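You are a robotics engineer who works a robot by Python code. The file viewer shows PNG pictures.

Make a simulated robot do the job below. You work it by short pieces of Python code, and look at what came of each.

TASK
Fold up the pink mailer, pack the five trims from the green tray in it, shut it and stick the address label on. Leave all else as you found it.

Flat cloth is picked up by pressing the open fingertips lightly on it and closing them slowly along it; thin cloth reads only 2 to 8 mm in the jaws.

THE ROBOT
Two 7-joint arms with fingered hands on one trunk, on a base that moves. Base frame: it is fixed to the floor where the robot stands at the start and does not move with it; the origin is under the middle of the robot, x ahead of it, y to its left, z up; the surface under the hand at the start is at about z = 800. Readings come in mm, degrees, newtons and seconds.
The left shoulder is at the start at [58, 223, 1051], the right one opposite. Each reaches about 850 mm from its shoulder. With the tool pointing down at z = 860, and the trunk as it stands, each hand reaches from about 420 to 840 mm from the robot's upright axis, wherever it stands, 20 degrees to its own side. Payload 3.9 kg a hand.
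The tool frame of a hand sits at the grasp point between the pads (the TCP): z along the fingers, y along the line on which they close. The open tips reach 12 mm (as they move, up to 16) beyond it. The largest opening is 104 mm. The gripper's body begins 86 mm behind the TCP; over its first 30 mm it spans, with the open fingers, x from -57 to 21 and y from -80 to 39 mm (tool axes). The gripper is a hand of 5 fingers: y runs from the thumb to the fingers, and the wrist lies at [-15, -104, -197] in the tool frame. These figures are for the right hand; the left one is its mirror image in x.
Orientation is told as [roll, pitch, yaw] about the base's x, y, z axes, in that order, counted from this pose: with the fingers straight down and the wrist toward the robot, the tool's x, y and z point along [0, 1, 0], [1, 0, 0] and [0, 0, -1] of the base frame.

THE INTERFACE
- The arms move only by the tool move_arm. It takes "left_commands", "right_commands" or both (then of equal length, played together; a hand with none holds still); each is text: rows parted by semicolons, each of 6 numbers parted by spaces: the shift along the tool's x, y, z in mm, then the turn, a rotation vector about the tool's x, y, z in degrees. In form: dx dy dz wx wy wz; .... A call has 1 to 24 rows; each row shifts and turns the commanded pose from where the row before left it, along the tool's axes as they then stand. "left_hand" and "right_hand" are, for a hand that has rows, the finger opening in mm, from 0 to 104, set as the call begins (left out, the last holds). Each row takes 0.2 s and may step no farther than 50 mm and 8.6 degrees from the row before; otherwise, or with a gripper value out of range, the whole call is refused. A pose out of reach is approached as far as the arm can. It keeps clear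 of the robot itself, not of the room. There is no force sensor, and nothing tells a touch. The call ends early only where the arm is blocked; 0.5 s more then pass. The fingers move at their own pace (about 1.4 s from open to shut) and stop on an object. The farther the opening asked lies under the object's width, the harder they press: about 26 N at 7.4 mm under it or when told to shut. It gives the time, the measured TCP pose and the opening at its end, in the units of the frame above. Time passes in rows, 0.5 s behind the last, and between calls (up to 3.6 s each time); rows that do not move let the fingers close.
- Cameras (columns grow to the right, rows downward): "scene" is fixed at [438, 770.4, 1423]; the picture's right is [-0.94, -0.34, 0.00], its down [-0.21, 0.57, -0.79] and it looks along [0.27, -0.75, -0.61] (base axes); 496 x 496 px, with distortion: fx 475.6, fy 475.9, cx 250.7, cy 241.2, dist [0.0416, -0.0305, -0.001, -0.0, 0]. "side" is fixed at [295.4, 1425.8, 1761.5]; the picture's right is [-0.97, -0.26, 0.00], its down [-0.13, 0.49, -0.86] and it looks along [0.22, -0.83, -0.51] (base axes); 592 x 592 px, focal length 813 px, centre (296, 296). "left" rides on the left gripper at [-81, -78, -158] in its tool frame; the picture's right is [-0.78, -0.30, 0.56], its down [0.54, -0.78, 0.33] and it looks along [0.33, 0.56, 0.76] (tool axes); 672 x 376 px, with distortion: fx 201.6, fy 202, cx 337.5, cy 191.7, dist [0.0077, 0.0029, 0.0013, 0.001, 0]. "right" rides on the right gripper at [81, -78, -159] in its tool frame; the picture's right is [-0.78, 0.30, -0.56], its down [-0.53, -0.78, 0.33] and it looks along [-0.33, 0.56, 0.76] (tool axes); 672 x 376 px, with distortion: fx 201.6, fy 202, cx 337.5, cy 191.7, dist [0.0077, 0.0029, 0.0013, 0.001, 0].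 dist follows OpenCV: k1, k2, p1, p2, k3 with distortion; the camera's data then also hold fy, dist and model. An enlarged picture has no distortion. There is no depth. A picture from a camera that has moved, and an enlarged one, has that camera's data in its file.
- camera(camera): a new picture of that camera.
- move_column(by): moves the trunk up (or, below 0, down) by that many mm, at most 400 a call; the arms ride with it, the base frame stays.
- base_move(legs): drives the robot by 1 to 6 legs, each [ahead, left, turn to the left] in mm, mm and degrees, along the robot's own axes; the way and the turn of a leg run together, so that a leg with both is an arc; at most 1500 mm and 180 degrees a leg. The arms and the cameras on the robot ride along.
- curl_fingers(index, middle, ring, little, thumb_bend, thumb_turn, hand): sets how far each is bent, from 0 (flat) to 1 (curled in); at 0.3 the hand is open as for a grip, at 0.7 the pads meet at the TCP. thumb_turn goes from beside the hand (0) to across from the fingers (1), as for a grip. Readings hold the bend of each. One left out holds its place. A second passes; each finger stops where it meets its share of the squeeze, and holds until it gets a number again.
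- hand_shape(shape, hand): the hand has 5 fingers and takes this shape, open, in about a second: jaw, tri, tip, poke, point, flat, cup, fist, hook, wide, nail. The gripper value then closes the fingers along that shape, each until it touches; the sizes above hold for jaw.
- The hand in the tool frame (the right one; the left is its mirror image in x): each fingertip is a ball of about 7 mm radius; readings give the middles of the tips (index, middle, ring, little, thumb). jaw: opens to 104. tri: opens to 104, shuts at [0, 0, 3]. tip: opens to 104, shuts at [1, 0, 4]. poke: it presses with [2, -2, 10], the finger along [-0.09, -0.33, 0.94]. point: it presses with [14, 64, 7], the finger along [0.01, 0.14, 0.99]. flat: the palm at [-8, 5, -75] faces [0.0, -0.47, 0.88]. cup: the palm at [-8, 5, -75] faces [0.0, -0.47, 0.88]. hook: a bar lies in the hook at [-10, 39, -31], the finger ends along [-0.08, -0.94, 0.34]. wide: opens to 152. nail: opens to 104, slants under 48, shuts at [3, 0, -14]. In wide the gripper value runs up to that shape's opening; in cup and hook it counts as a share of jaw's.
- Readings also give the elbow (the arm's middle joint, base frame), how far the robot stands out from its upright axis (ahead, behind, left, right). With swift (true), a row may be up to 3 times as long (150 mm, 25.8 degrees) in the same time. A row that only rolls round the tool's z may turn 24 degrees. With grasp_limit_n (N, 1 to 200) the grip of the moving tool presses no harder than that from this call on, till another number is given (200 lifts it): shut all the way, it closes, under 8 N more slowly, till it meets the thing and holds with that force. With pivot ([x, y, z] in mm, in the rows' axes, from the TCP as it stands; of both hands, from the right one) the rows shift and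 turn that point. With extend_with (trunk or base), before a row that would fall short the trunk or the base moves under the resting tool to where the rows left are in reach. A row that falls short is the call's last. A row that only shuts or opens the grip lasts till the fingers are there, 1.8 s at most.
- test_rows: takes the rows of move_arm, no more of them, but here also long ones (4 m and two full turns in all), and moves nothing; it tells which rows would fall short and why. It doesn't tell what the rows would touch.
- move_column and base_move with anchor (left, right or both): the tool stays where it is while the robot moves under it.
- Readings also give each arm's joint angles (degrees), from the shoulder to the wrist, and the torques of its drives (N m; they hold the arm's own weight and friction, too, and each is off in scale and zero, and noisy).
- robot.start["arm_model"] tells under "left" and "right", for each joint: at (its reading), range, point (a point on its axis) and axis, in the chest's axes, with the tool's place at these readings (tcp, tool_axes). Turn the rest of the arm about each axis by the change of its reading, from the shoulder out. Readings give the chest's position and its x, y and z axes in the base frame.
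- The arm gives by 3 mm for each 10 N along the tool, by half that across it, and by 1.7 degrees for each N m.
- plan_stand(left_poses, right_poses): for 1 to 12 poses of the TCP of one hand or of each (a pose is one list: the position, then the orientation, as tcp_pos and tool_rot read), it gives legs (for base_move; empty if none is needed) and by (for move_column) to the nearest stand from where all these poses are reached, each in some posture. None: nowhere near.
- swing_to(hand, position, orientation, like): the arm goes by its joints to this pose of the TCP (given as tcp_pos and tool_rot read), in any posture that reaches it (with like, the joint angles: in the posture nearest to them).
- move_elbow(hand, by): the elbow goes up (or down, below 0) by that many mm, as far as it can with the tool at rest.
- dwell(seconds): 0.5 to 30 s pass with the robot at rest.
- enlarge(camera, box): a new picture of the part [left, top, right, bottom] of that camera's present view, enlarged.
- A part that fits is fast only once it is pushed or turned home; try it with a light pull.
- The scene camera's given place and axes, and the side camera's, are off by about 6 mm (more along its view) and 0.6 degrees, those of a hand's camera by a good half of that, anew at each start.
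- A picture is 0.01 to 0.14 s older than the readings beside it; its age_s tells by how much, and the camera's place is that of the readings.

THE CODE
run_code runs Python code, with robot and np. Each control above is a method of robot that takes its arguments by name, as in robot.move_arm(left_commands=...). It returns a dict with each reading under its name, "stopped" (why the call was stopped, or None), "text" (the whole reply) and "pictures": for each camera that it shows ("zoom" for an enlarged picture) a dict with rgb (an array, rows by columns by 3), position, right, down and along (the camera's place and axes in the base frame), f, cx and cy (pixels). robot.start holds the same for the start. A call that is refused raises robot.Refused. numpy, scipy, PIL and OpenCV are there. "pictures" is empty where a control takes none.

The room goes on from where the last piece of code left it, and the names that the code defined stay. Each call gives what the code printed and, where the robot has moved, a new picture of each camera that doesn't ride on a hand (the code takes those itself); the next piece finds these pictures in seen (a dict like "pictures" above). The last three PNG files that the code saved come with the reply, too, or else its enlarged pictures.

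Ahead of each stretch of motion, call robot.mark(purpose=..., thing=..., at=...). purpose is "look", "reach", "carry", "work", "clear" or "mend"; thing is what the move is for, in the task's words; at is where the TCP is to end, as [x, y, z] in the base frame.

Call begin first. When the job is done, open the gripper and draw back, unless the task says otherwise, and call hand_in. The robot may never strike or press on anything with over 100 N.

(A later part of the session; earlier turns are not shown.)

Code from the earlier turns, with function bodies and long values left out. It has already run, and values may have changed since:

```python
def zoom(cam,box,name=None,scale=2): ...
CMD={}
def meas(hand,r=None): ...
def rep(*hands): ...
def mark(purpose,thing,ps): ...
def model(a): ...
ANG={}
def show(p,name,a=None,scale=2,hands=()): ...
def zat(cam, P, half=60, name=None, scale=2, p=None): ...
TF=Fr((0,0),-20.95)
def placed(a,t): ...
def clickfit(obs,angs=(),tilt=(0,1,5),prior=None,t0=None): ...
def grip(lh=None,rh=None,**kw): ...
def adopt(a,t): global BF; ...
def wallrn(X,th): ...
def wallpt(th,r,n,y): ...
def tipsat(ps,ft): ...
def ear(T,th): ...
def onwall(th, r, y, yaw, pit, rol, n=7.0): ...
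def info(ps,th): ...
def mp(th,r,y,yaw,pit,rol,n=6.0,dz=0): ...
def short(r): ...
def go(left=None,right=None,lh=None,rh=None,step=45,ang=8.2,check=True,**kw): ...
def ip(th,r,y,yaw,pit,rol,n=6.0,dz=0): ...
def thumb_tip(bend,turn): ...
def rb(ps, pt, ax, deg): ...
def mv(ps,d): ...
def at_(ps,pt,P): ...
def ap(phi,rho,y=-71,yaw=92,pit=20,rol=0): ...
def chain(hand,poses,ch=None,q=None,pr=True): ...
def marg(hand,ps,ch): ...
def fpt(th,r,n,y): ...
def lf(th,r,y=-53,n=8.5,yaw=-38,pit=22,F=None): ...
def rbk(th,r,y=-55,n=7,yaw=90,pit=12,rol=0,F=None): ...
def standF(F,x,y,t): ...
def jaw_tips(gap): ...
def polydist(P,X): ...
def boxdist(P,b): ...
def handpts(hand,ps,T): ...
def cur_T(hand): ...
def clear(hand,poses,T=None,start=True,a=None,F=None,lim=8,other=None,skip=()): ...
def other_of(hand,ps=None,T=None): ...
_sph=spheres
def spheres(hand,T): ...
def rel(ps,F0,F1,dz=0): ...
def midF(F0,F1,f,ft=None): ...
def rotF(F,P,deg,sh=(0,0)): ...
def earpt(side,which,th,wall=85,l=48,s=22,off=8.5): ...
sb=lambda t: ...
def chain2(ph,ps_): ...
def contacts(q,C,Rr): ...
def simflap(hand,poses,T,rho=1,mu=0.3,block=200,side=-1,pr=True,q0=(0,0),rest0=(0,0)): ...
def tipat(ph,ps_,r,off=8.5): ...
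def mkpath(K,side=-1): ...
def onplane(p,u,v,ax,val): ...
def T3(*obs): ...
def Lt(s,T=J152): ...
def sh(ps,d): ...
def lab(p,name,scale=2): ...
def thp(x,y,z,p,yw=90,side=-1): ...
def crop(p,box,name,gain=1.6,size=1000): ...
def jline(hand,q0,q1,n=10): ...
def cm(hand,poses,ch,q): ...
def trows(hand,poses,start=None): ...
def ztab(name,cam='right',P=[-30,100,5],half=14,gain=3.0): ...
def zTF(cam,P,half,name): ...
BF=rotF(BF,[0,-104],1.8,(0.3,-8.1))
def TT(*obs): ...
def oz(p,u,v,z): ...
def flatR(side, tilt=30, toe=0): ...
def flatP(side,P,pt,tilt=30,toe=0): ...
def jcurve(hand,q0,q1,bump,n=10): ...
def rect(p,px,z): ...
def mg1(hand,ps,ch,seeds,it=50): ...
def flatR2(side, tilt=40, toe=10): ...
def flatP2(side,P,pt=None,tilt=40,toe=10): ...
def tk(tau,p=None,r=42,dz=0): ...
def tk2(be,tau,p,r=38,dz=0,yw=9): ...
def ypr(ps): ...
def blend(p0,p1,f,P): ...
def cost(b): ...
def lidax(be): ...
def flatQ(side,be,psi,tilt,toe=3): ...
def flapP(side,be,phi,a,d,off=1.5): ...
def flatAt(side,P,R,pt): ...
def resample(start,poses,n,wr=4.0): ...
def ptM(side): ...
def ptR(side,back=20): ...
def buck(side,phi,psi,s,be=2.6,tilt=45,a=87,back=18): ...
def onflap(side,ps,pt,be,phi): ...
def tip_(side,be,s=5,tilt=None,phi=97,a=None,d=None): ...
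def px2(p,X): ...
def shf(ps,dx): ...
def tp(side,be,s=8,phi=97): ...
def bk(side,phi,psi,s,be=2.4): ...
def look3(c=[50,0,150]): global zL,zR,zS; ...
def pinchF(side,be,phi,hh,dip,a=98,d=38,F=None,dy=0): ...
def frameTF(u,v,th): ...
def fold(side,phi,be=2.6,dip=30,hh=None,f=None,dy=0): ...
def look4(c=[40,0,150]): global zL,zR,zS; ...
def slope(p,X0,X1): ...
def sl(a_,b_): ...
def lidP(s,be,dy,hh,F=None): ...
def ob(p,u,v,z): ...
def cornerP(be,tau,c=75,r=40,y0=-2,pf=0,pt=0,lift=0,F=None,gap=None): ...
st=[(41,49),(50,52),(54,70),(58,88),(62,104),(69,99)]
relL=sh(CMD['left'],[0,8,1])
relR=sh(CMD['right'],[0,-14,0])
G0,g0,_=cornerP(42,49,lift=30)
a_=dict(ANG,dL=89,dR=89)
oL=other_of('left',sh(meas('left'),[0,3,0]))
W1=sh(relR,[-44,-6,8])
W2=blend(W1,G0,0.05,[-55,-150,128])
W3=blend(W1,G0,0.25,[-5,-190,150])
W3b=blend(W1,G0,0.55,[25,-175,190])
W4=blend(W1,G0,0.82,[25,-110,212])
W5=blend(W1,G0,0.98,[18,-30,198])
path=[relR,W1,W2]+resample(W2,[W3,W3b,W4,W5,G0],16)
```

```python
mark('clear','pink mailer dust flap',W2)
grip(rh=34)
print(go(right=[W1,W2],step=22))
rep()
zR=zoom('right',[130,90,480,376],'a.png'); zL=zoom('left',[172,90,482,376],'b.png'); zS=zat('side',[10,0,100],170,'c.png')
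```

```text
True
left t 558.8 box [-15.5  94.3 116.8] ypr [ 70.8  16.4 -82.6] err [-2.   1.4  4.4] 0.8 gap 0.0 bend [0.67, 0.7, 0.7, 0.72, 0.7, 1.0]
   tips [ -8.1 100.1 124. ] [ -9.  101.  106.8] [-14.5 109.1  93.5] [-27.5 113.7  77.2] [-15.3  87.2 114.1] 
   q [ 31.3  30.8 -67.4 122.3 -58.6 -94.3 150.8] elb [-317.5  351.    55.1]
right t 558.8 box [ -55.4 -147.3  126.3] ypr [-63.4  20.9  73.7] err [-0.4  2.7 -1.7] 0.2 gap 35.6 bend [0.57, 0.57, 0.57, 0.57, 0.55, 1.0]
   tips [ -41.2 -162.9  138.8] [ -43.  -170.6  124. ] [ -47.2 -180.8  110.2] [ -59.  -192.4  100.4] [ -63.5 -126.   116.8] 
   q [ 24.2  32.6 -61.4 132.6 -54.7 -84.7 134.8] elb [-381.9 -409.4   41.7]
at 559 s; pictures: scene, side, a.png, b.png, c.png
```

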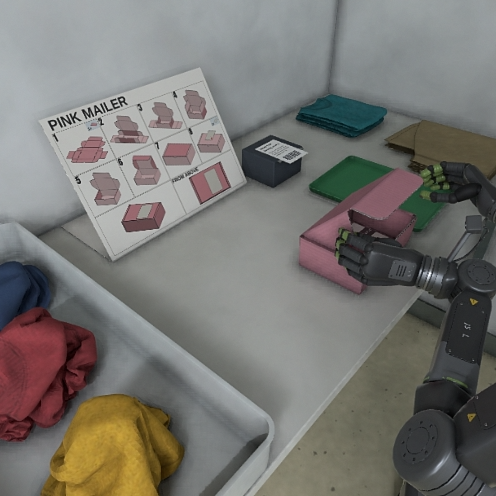

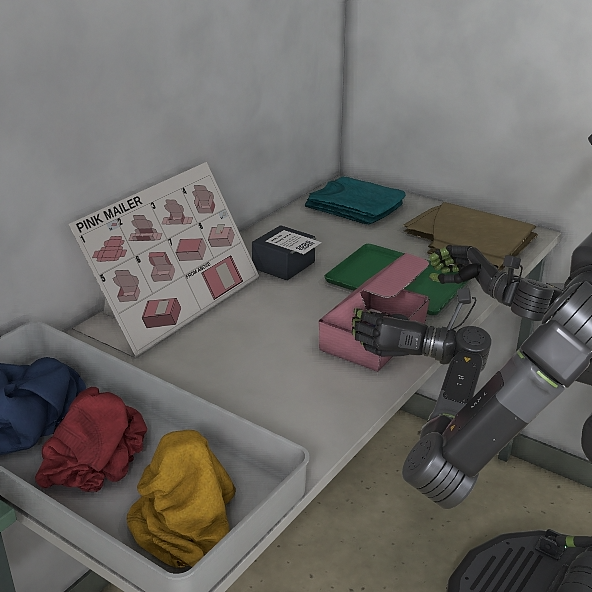

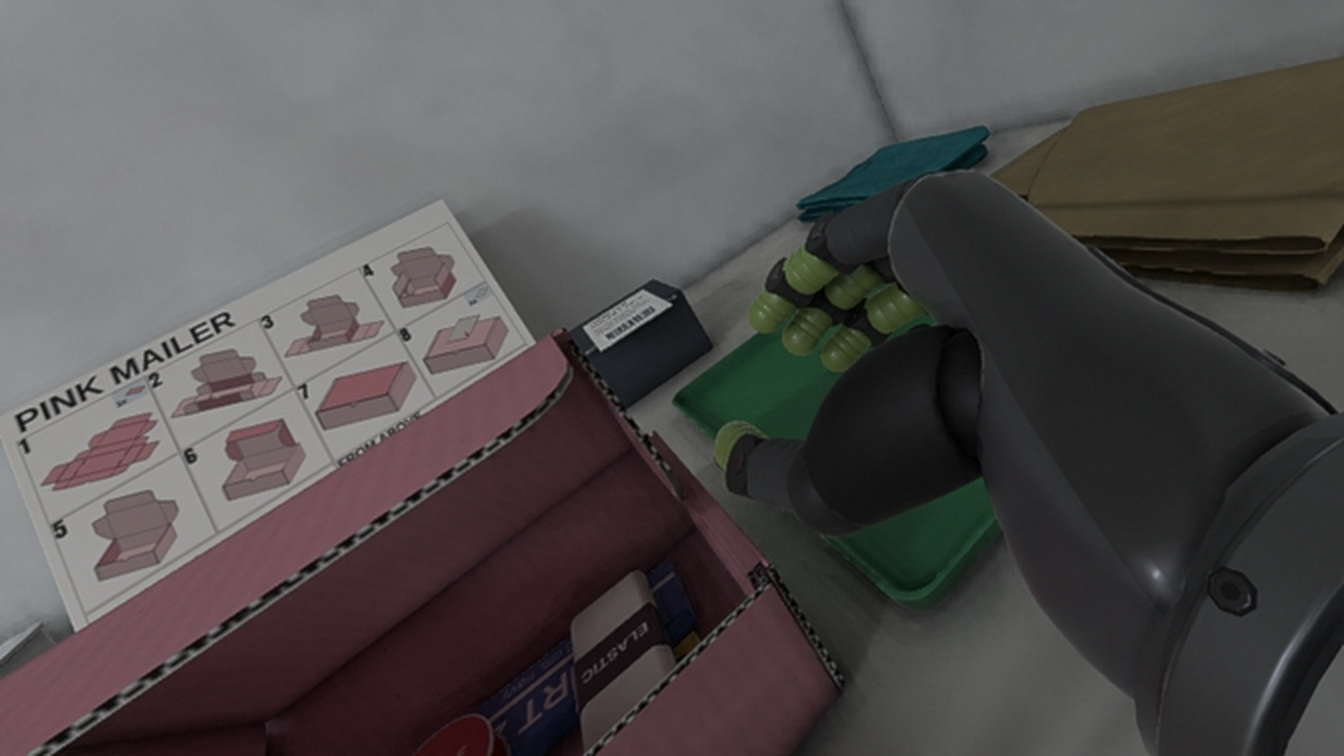

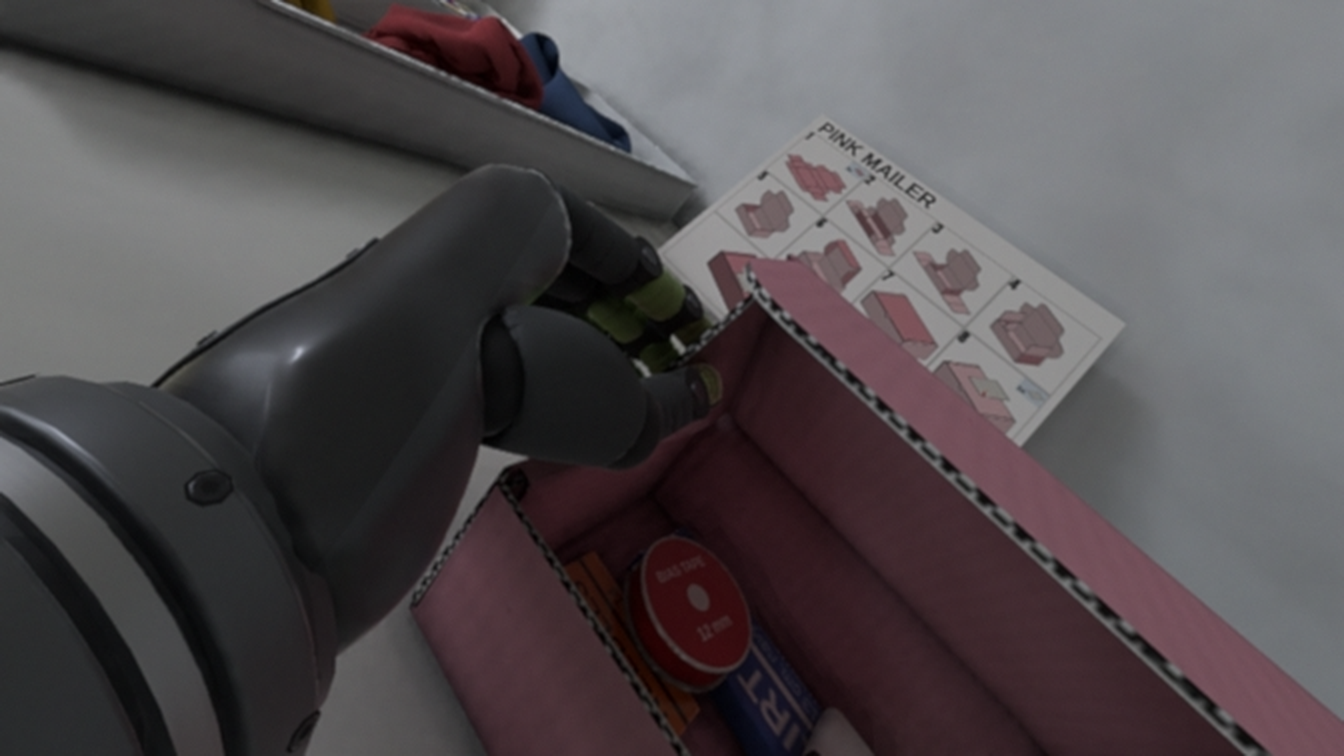

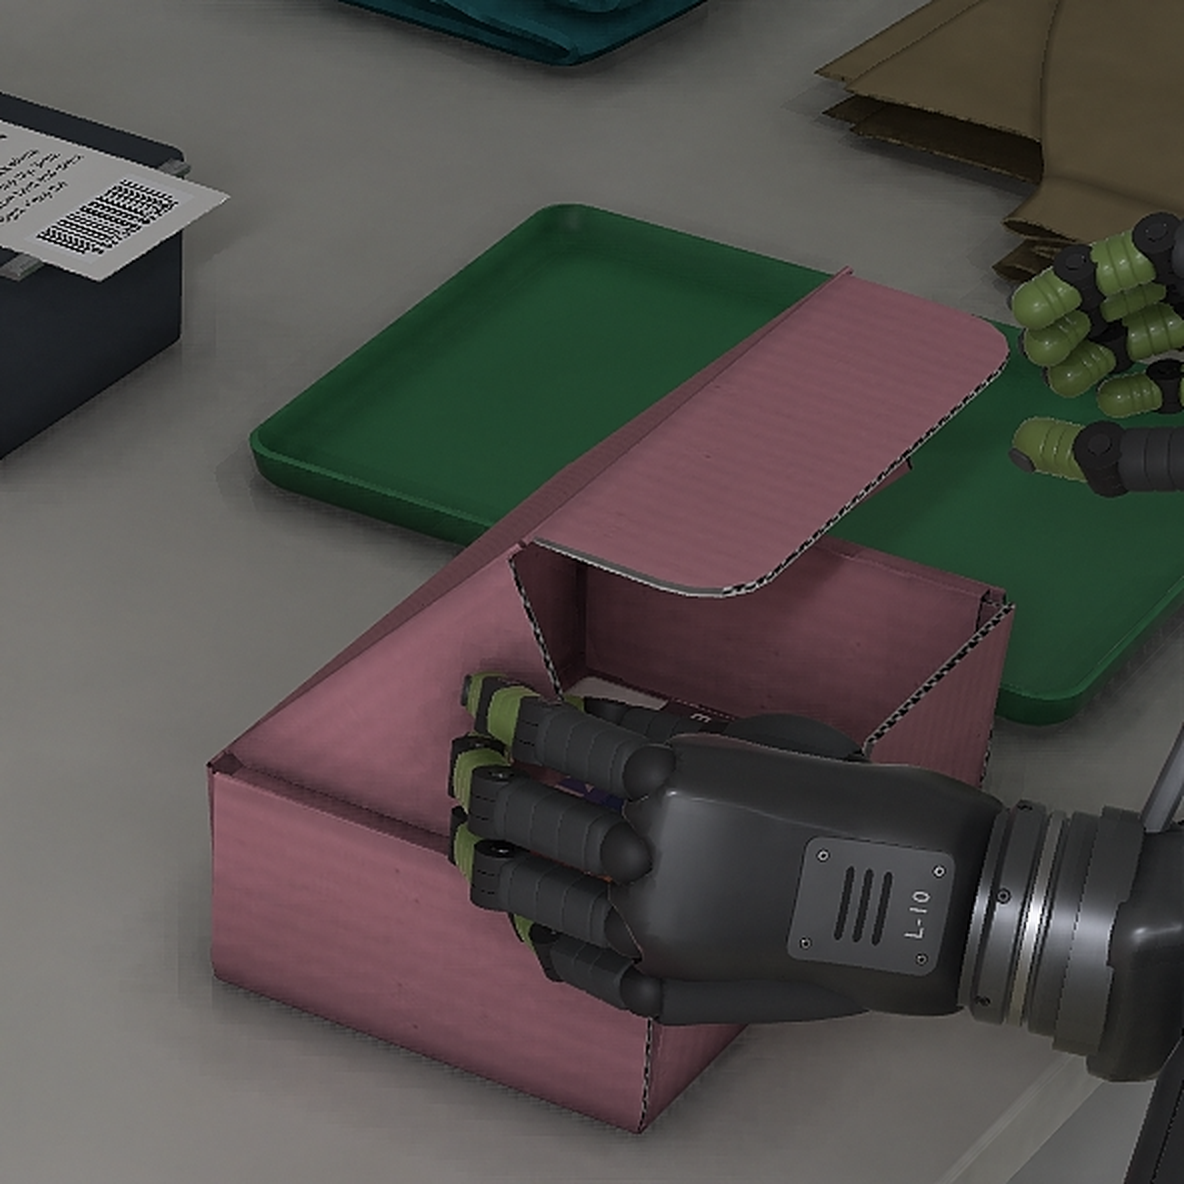

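```python
obs=[(zS,523,545,'lid',2),(zS,512,558,'dL',6),(zS,849,271,'lid',1),(zS,209,768,'B',2),(zS,217,973,'oL',3),(zS,216,776,'oL',2),(zS,639,1131,'oL',0),(zS,732,592,'T',4),(zS,1006,358,'T',3),(zS,227,753,'dL',0),(zR,563,331,'lid',1),(zR,843,688,'F',0),(zL,507,480,'F',5),(zR,775,575,'F',1),(zS,1012,606,'F',1),(zL,414,607,'F',6)]
a,t=clickfit(obs,angs=('lid','T','B','F'),tilt=(0,1,5),t0=[0,0,0,0,0,0])
a.update(dL=89,dR=89); adopt(a,t); HB=model(ANG)['B'][1].copy(); HB[1]=0; print(HB,BF.th-TF.th)
be0=ANG['lid']-(90-ANG['B']); G0,g0,_=cornerP(be0,ANG['T'],lift=25); print(be0,g0)
oL=other_of('left')
path=resample(W2,[W3,W3b,W4,W5,G0],16)
clear('right',path[:3],T=[50,65,80],lim=15,other=oL); clear('right',path[3:],T=97,start=path[2],lim=15,other=oL)
r=trows('right',path)
if 'every row' in r['text']:
    mark('reach','pink mailer lid and tuck',G0)
    print(go(right=path,rh=97)); rep('right')
    zR=zoom('right',[130,90,480,376],'a.png'); zL=zoom('left',[172,0,672,300],'b.png'); zS=zat('side',[0,0,140],150,'c.png')
```

```text
pose [ 4.8 -6.9  0.   0.   0.   0.2] {'lid': 47.5, 'T': 49.3, 'B': 85.6, 'F': 86.2} resid [2.  3.4 0.5 0.8 2.2 1.2 0.5 6.8 2.1 0.7 3.3 1.  6.3 2.  2.2 7.5]
BF [493.3 -39.9 799. ] -19.7 TF [474.9 139.1   0. ]
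[73.7  0.  69.3] 1.2255268122871108
43.066118173812804 97.4
  r 0 [ -45. -155.  135.] {}
  r 1 [ -30. -167.  141.] {}
  r 2 [ -15. -179.  148.] {}
  r 0 [  -6. -181.  156.] {}
  r 1 [   1. -177.  166.] {}
  r 2 [   8. -174.  175.] {}
  r 3 [  15. -170.  184.] {}
  r 4 [  20. -162.  192.] {}
  r 5 [  20. -146.  197.] {}
  r 6 [  20. -130.  203.] {}
  r 7 [  20. -115.  208.] {}
  r 8 [ 19. -96. 211.] {}
  r 9 [ 17. -71. 206.] {}
  r 10 [ 15. -46. 202.] {}
  r 11 [ 13. -22. 196.] {}
  r 12 [  5.  -2. 170.] {}
every row is in reach
right fingertips at the last pose, as now bent (base frame): [[518.0, -44.0, 953.0], [513.0, -60.0, 953.0], [510.0, -77.0, 956.0], [512.0, -93.0, 965.0], [477.0, -35.0, 978.0]]
True
right t 563.2 box [  4.9  -1.5 168.5] ypr [ -0.1 -28.9  -0. ] err [-0.1  0.5 -1.4] 0.1 gap 96.9 bend [0.33, 0.32, 0.33, 0.34, 0.33, 0.97]
   tips [ 50.2   4.7 138.6] [ 51.6 -13.8 137.5] [ 54.1 -28.7 141.2] [ 60.1 -44.4 157.1] [-45.4  -1.  192.1] 
   q [ 96.    5.8 -75.5  69.3  78.2 -99.8  58.7] elb [-154.  -261.5  321.3]
at 563 s; pictures: scene, side, a.png, b.png, c.png
```

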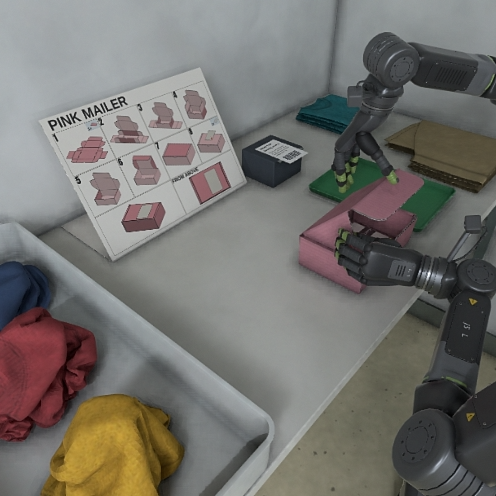

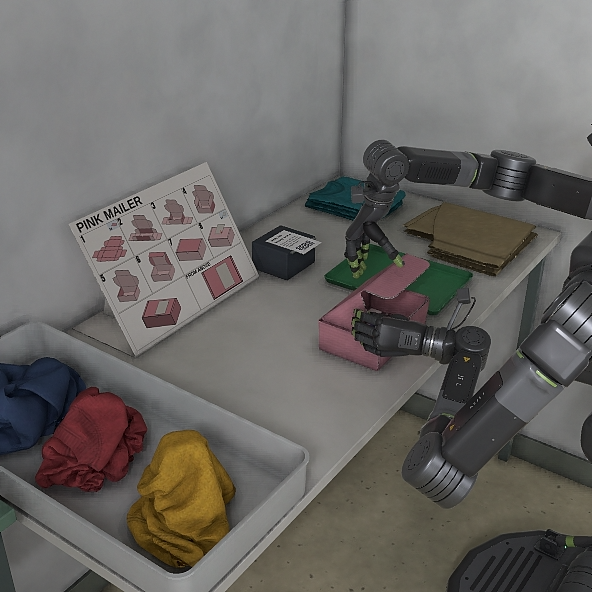

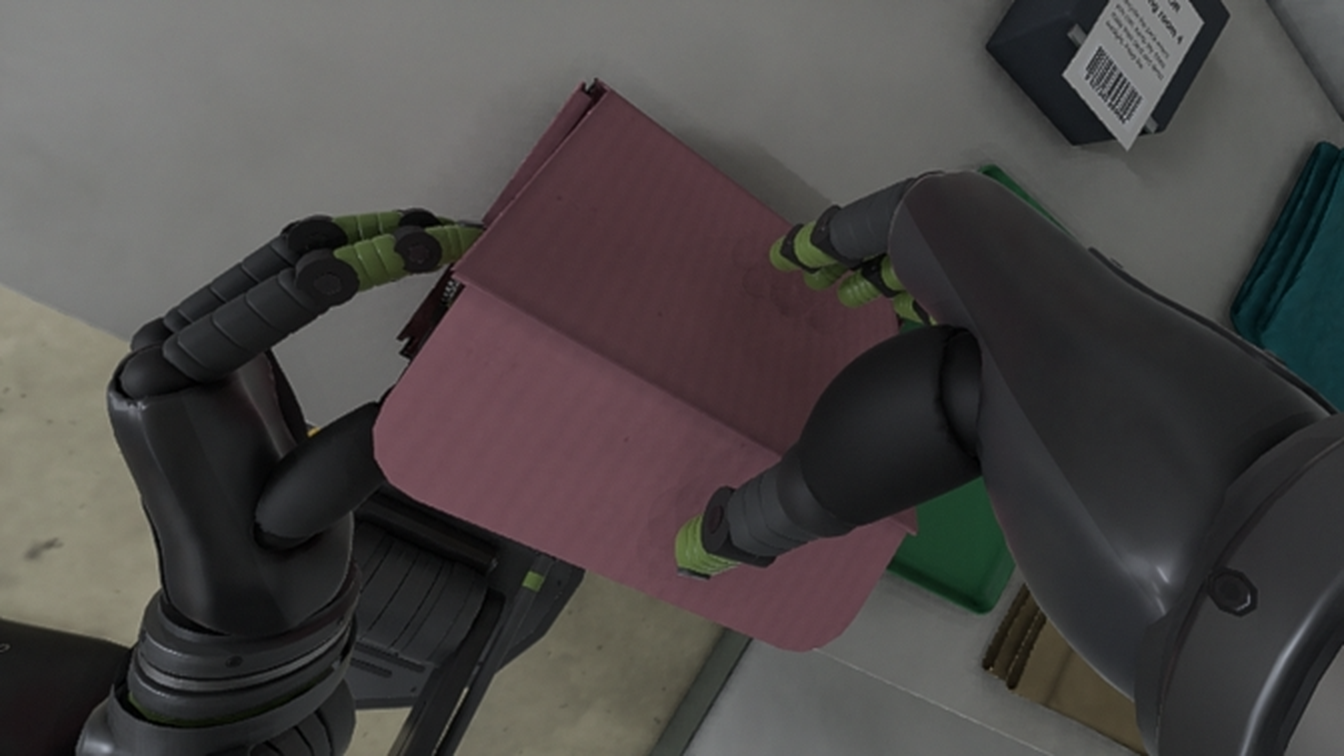

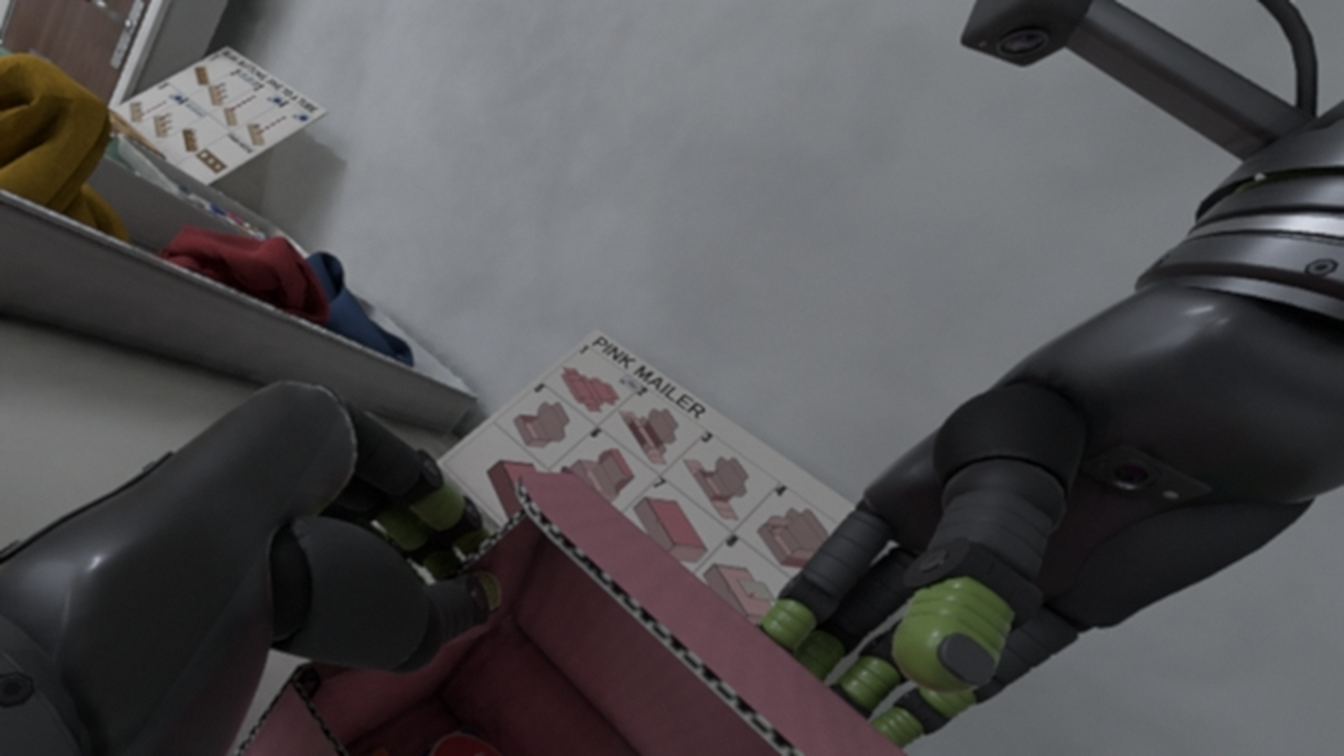

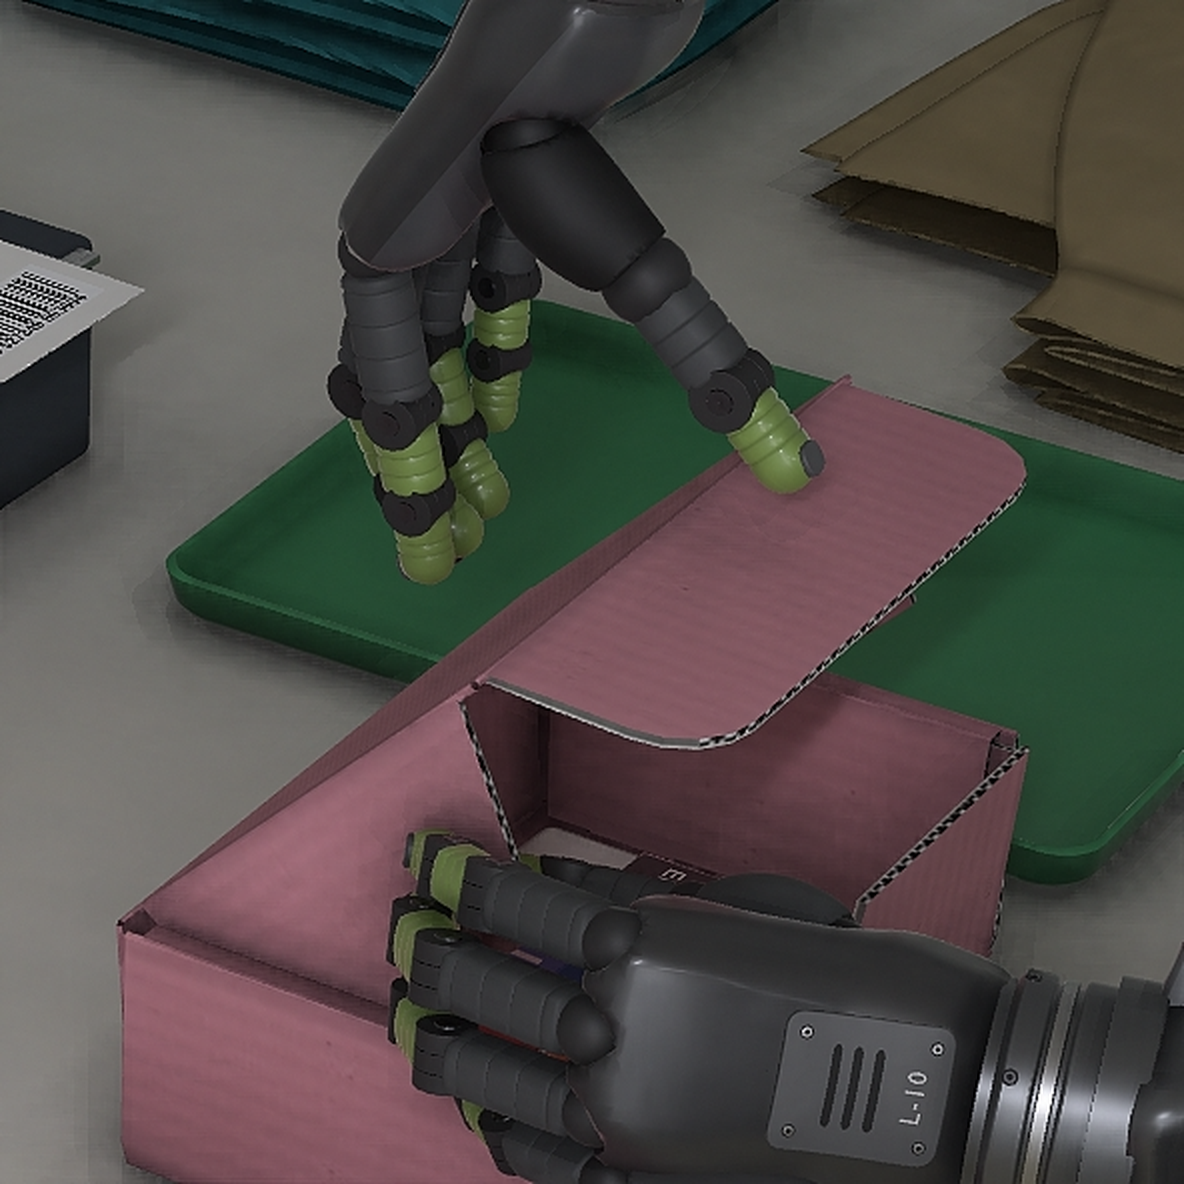

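```python
zLab0=zoom('right',[372,60,492,170],'b.png')
obsR=[(zR,452,276,'lid',2),(zR,916,533,'lid',1),(zR,608,88,'lid',3),(zR,596,80,'B',2),(zR,374,427,'T',6),(zR,853,618,'T',1),(zR,404,354,'oL',1)]
a,t=clickfit(obsR,angs=('lid','T'),tilt=(0,1,5),t0=[0,0,0,0,0,0])
obsS=[(zS,476,686,'lid',2),(zS,849,378,'lid',1),(zS,120,923,'B',2),(zS,128,1160,'oL',3),(zS,1025,750,'F',1),(zS,712,742,'T',4)]
a,t=clickfit(obsR+obsS,angs=('lid','T','B','F'),tilt=(0,1,5),t0=[0,0,0,0,0,0])
a,t=clickfit(obsR,angs=('lid','T'),tilt=(0,1,2,5),t0=[0,0,0,0,0,0])
show(zR,'a.png',hands=['right','left'])
```

```text
pose [ 3.6 -1.4  0.   0.   0.   0.9] {'lid': 48.8, 'T': 51.5} resid [0.7 3.2 1.3 1.2 0.9 3.4 3.9]
pose [-0.1 -2.   0.   0.   0.   0.5] {'lid': 51.2, 'T': 51.2, 'B': 82.9, 'F': 84.0} resid [1.2 2.2 2.  1.2 1.  4.4 2.1 1.9 3.1 1.  0.4 0.1 6.1]
pose [ 3.8 -1.6  3.2  0.   0.   1. ] {'lid': 48.9, 'T': 54.8} resid [1.2 3.8 0.6 0.9 1.3 2.8 2.9]
at 563 s; pictures: b.png, a.png
```

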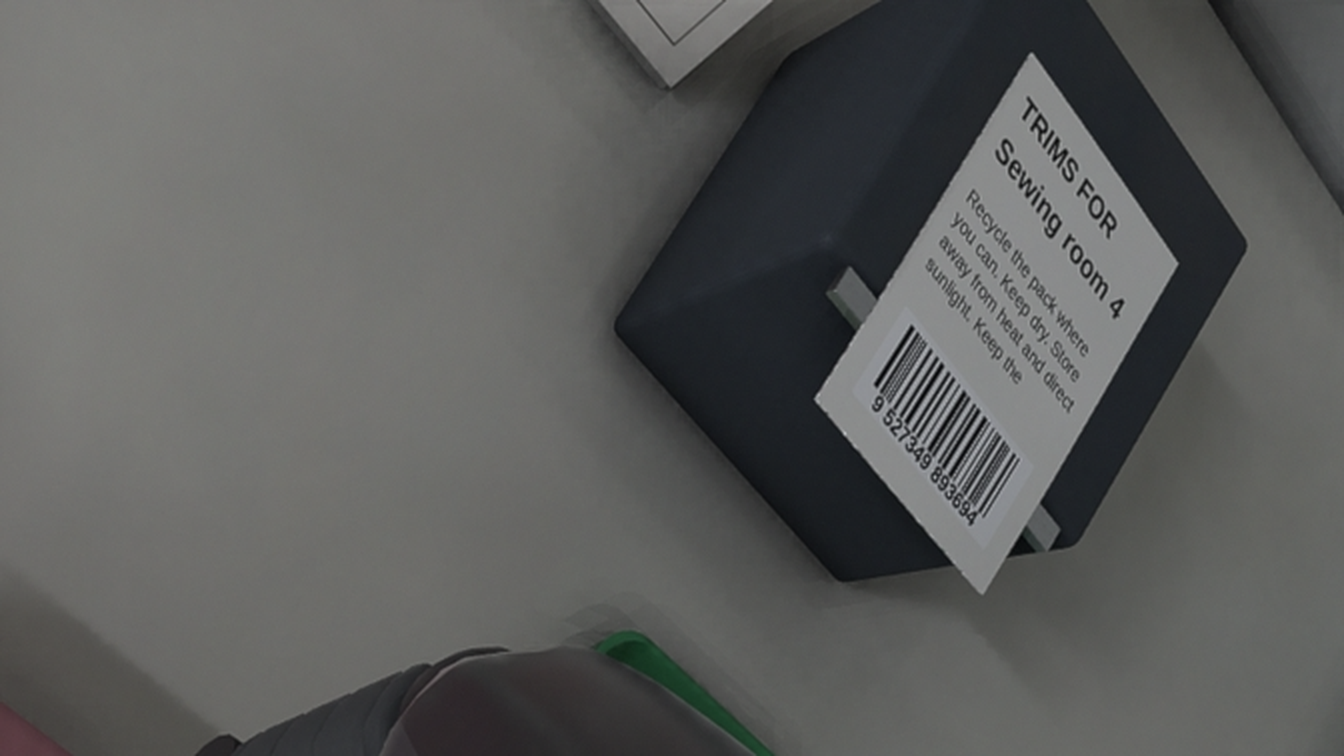

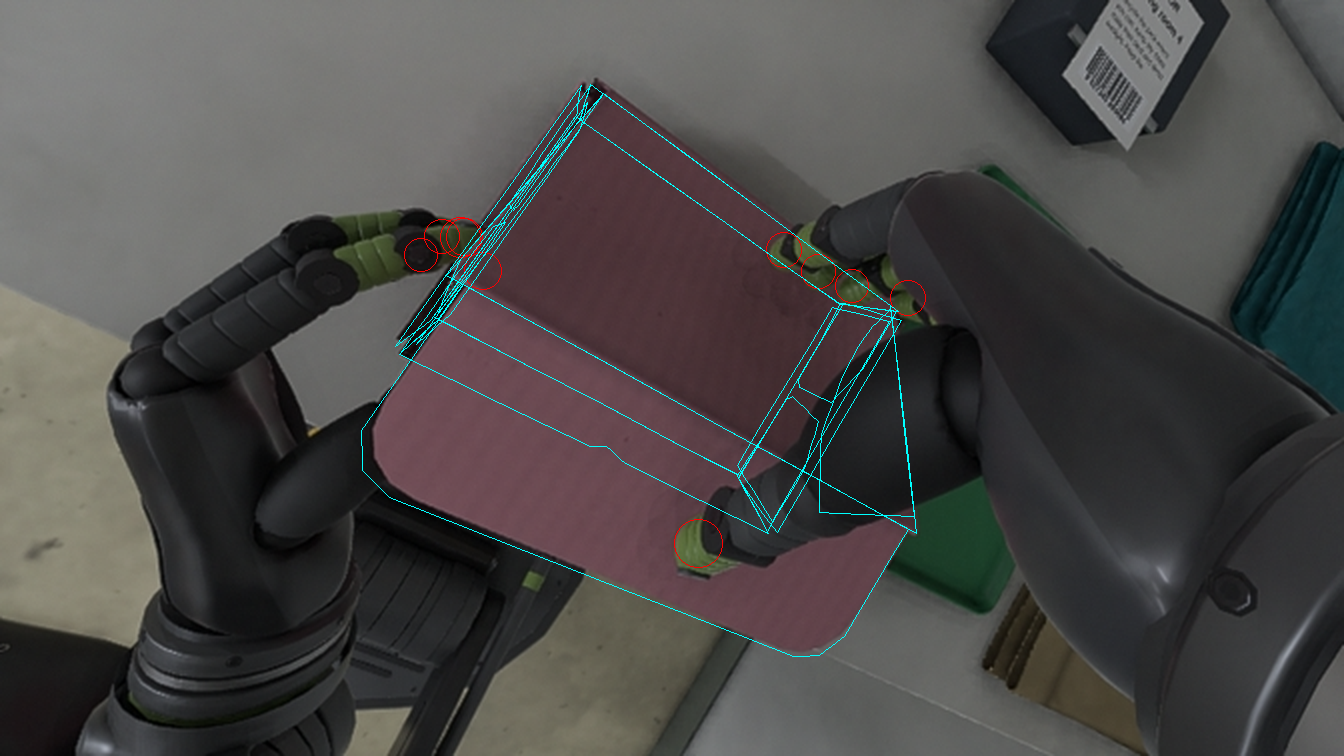

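```python
a,t=clickfit(obsR,angs=('lid','T'),tilt=(0,1,5),t0=[0,0,0,0,0,0]); a['T']=50.5; a['lid']=48.5
adopt(a,t); HB=model(ANG)['B'][1].copy(); HB[1]=0
C1,g1,p1=cornerP(45.5,57,c=76.5,y0=0); print(g1,p1,BF.l(C1[0]),BF.l(CMD['right'][0]))
a1=dict(ANG,lid=45.5+90-ANG['B'],T=57)
clear('right',[C1],T=97,a=ANG,lim=10,other=other_of('left'))
LW1=sh(CMD['left'],[-44,7,6]); LW2=sh(CMD['left'],[-45,65,12])
clear('left',[LW1,LW2],T=34,a=a1,lim=15,other=other_of('right',C1))
trows('left',[LW1,LW2]); chain('left',[LW1,LW2])
for be,tau in [(50,57),(53,68),(56,80),(59,92),(62,104),(70,104)]:
    ps,g,pi=cornerP(be,tau,c=76.5,y0=0); ak=dict(ANG,lid=be+90-ANG['B'],T=tau); print(be,tau,g,pi)
    clear('right',[ps],T=g,a=ak,start=None,lim=12,other=other_of('left',LW2,jaw_tips(34)))
    clear('left',[LW2],T=34,a=ak,start=None,lim=15)
```

```text
pose [ 3.6 -1.4  0.   0.   0.   0.9] {'lid': 48.8, 'T': 51.5} resid [0.7 3.2 1.3 1.2 0.9 3.4 3.9]
BF [496.2 -42.5 799. ] -18.8 TF [478.6 137.8   0. ]
96.7 -24.2 [-10.    0.  141.3] [  1.4  -0.6 169.9]
  r 0 [-10.   0. 141.] {'T': (-8, 'thumb'), 'lid': (-2, 'middle')}
  l 0 [-64. 108. 118.] {'dL': (9, 'thumb')}
  l 1 [-65. 166. 124.] {}
every row is in reach
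left fingertips at the last pose, as now bent (base frame): [[496.0, 139.0, 931.0], [496.0, 140.0, 914.0], [493.0, 150.0, 900.0], [483.0, 158.0, 885.0], [485.0, 130.0, 922.0]]
l tcp [-64. 108. 118.] wrist [-285.   81.  102.] elb [-459.  307.   -4.] [  2.  17. -43. 129. -74. -70. 138.] e 0.0 mg 15
l tcp [-65. 166. 124.] wrist [-286.  139.  108.] elb [-521.  299.    0.] [-10.  14. -25. 134. -69. -54. 134.] e 0.0 mg 10
50 57 96.7 -19.7
  r 0 [-15.   0. 135.] {'lid': (0, 'middle'), 'T': (0, 'thumb')}
  l 0 [-65. 166. 124.] {}
53 68 92.7 -13.1
  r 0 [-18.  -0. 126.] {'lid': (0, 'middle'), 'T': (-1, 'thumb')}
  l 0 [-65. 166. 124.] {}
56 80 87.5 -6.3
  r 0 [-19.   0. 118.] {'lid': (0, 'middle'), 'T': (0, 'thumb')}
  l 0 [-65. 166. 124.] {}
59 92 81.2 0.1
  r 0 [-19.   0. 110.] {'lid': (0, 'middle'), 'T': (0, 'thumb')}
  l 0 [-65. 166. 124.] {}
62 104 74.1 6.3
  r 0 [-17.  -0. 103.] {'lid': (0, 'middle'), 'T': (0, 'thumb')}
  l 0 [-65. 166. 124.] {}
70 104 74.1 14.3
  r 0 [-21.  -0.  90.] {'F': (6, 'thumb'), 'lid': (0, 'middle'), 'T': (0, 'thumb')}
  l 0 [-65. 166. 124.] {}
at 563 s; pictures: scene, side
```

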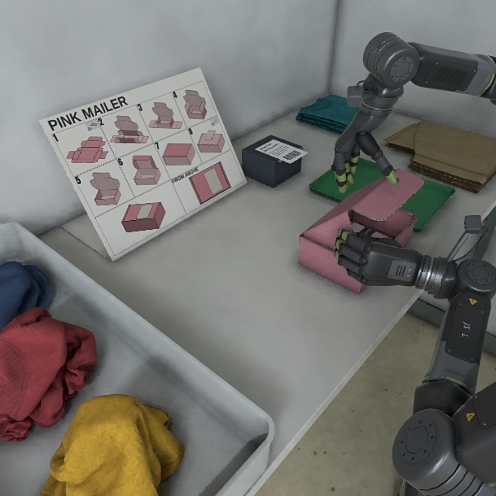

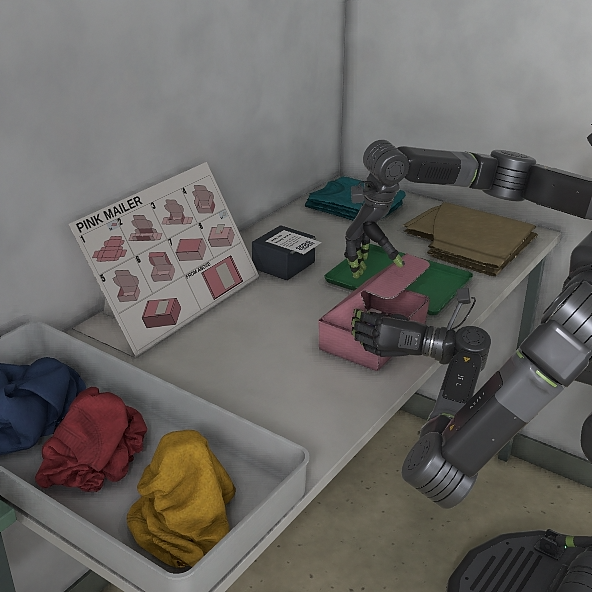

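```python
mark('reach','pink mailer lid and tuck',C1)
print(go(right=[C1],step=9,ang=3)); rep()
zR=zoom('right',[130,90,480,376],'a.png'); zL=zoom('left',[172,60,672,376],'b.png'); zS=zat('side',[0,0,130],130,'c.png')
```

```text
True
left t 564.6 box [-20.  100.8 112.5] ypr [ 69.4  16.4 -81.8] err [ 0.1 -0.7  0.1] 0.2 gap 0.0 bend [0.68, 0.7, 0.7, 0.72, 0.7, 1.0]
   tips [-12.4 106.4 119.6] [-13.5 107.5 102.4] [-19.  115.8  89.2] [-32.1 120.7  73.1] [-20.   95.  108.8] 
   q [ 31.2  30.7 -67.7 122.  -58.3 -94.2 150.8] elb [-316.7  362.4   55.5]
right t 564.6 box [ -8.6   0.5 140.3] ypr [ -0.2 -24.3   0.2] err [ 1.5  0.5 -1. ] 0.3 gap 97.0 bend [0.33, 0.32, 0.33, 0.34, 0.33, 0.97]
   tips [ 39.    6.6 114.1] [ 40.5 -11.9 113.1] [ 42.6 -26.7 117. ] [ 47.3 -42.5 133.2] [-61.1   0.5 161.6] 
   q [ 92.9   9.  -77.   78.7  73.5 -96.1  63.6] elb [-163.2 -274.5  303.1]
at 565 s; pictures: scene, side, a.png, b.png, c.png
```

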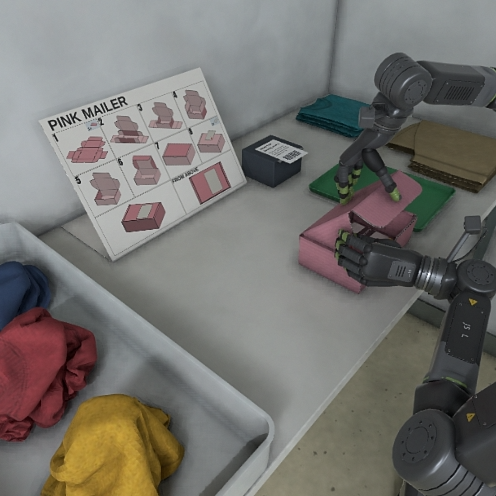

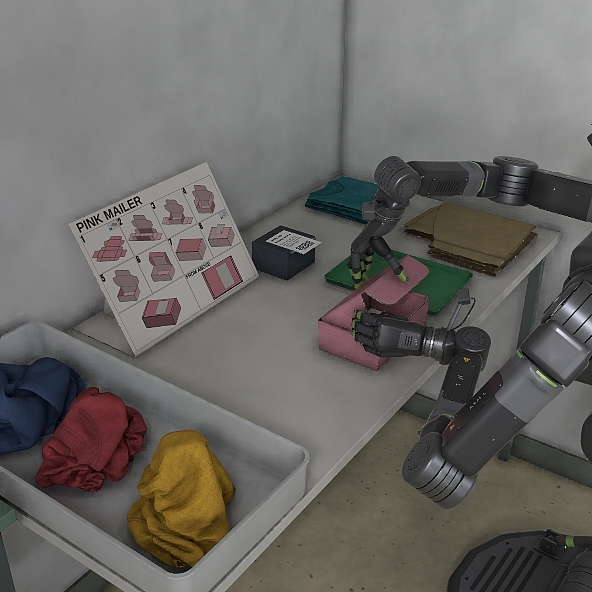

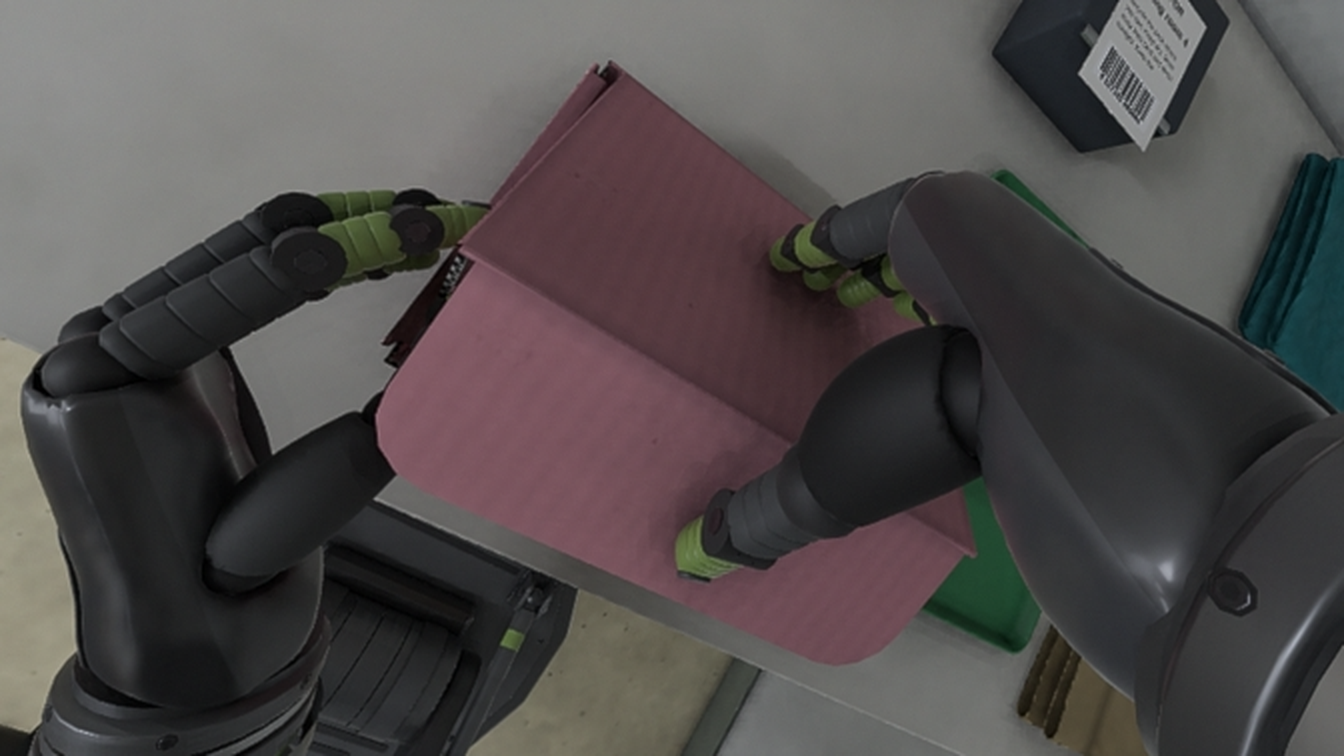

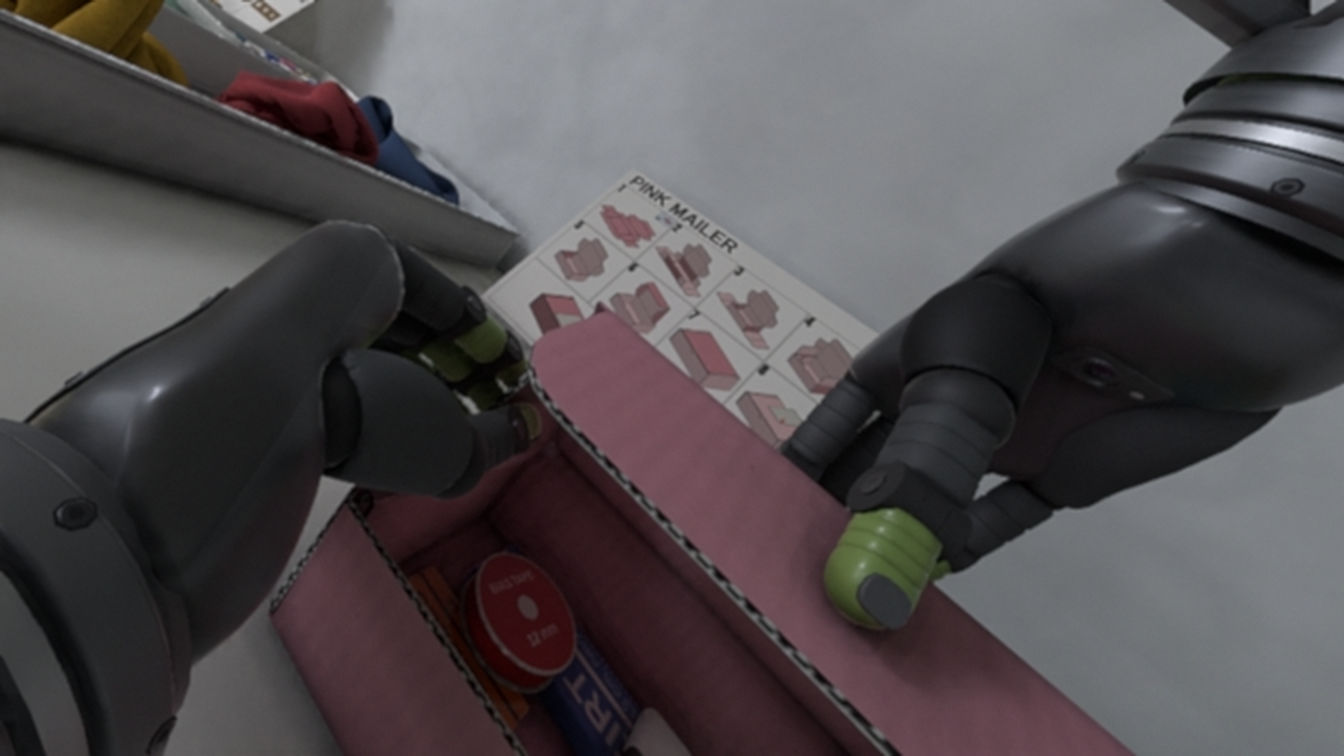

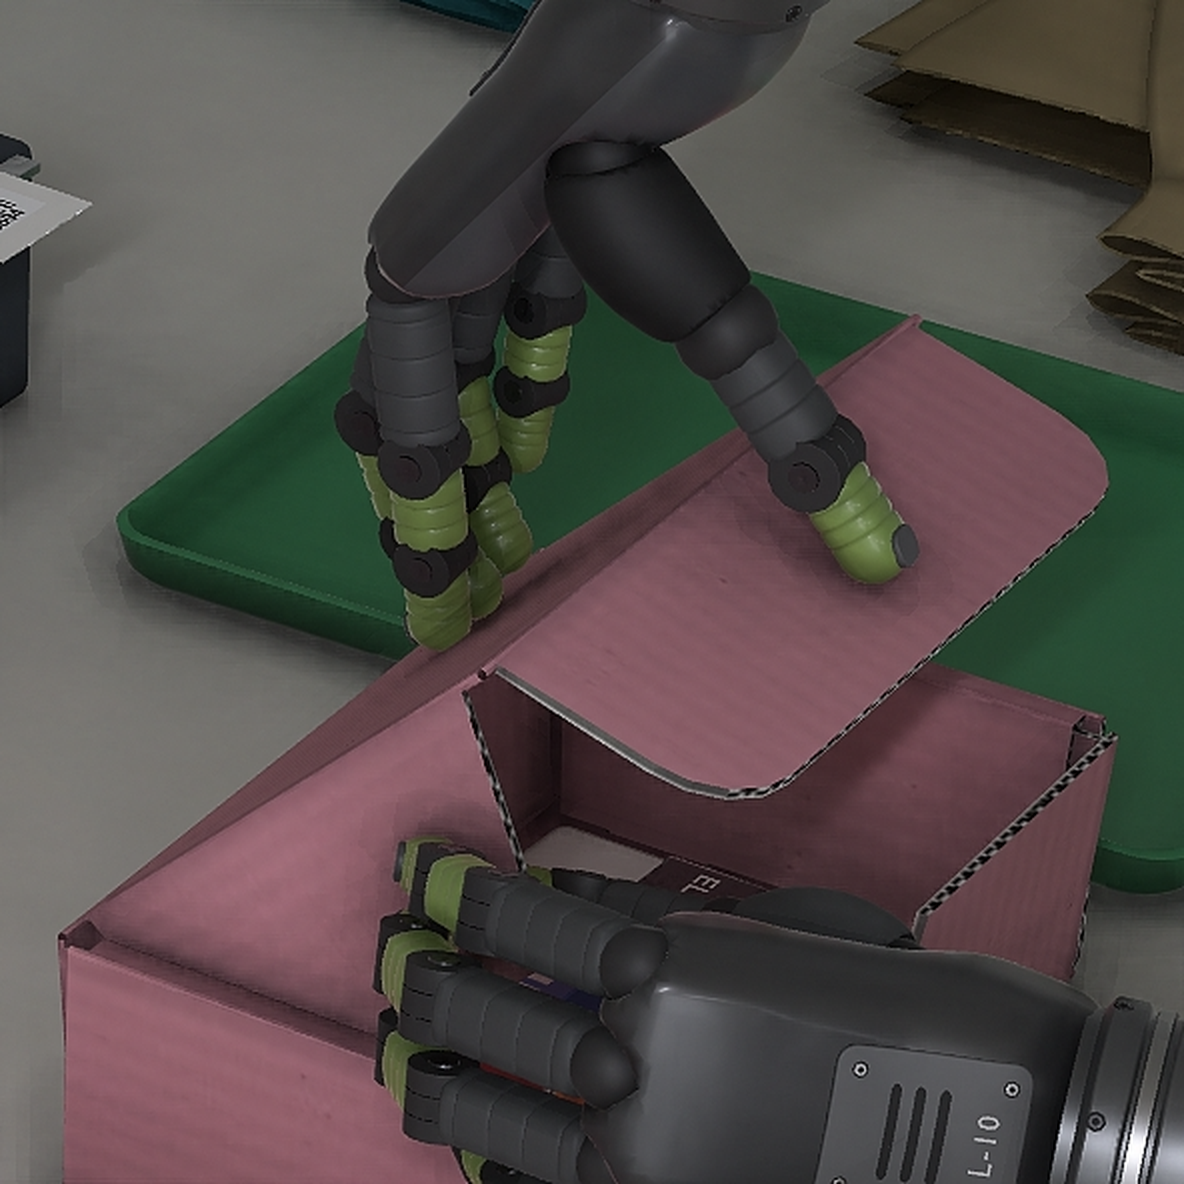

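```python
obs=[(zR,458,249,'lid',2),(zR,975,555,'lid',1),(zR,622,72,'lid',3),(zR,610,62,'B',2),(zR,378,412,'T',6),(zR,388,360,'oL',1),(zS,483,674,'lid',2),(zS,916,317,'lid',1),(zS,62,939,'B',2),(zS,1115,737,'F',1),(zS,735,794,'T',4),(zL,603,310,'lid',2),(zL,530,368,'T',4),(zL,352,498,'F',5),(zL,272,610,'F',6)]
a,t=clickfit(obs,angs=('lid','T','B','F'),tilt=(0,1,5),t0=[0,0,0,0,0,0])
a1=dict(a); clear('left',[LW1,LW2],T=34,a=a1,lim=15,other=other_of('right'))
mark('clear','pink mailer dust flap',LW2)
grip(lh=34)
print(go(left=[LW1,LW2],step=20)); rep()
zR=zoom('right',[130,90,480,376],'a.png'); zL=zoom('left',[222,60,672,376],'b.png'); zS=zat('side',[0,0,110],150,'c.png')
```

```text
pose [-0.5  0.9  0.   0.   0.  -2. ] {'lid': 47.3, 'T': 63.5, 'B': 87.3, 'F': 85.5} resid [ 1.8  1.8  1.9  1.4  3.3  7.2  4.4  0.8  1.1  3.9  4.6  1.5 10.7  5.8  7.9]
  l 0 [-64. 108. 118.] {'dL': (8, 'thumb')}
  l 1 [-65. 166. 124.] {}
True
left t 567.8 box [-65.1 165.8 124.3] ypr [ 69.1  16.3 -81.8] err [-0.  -0.6 -0.1] 0.3 gap 34.4 bend [0.57, 0.57, 0.57, 0.57, 0.56, 1.0]
   tips [-52.9 183.7 136.5] [-53.7 190.4 120.1] [-58.1 196.7 105.9] [-68.9 206.3  93. ] [-70.3 143.1 117.3] 
   q [ 21.7  43.4 -63.1 135.  -60.3 -93.1 152.2] elb [-368.2  425.4   78. ]
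right t 567.8 box [ -6.7   0.1 139.8] ypr [ -0.3 -23.9   0.3] err [ 3.3  0.1 -1.5] 0.5 gap 91.2 bend [0.33, 0.32, 0.33, 0.34, 0.38, 0.98]
   tips [ 43.5   5.1 114.2] [ 43.1 -11.7 113.6] [ 44.5 -27.2 116.8] [ 49.1 -43.  133. ] [-57.8   1.1 160.5] 
   q [ 93.    9.1 -77.   79.1  73.3 -96.2  63.9] elb [-164.1 -277.3  302.3]
at 568 s; pictures: scene, side, a.png, b.png, c.png
```

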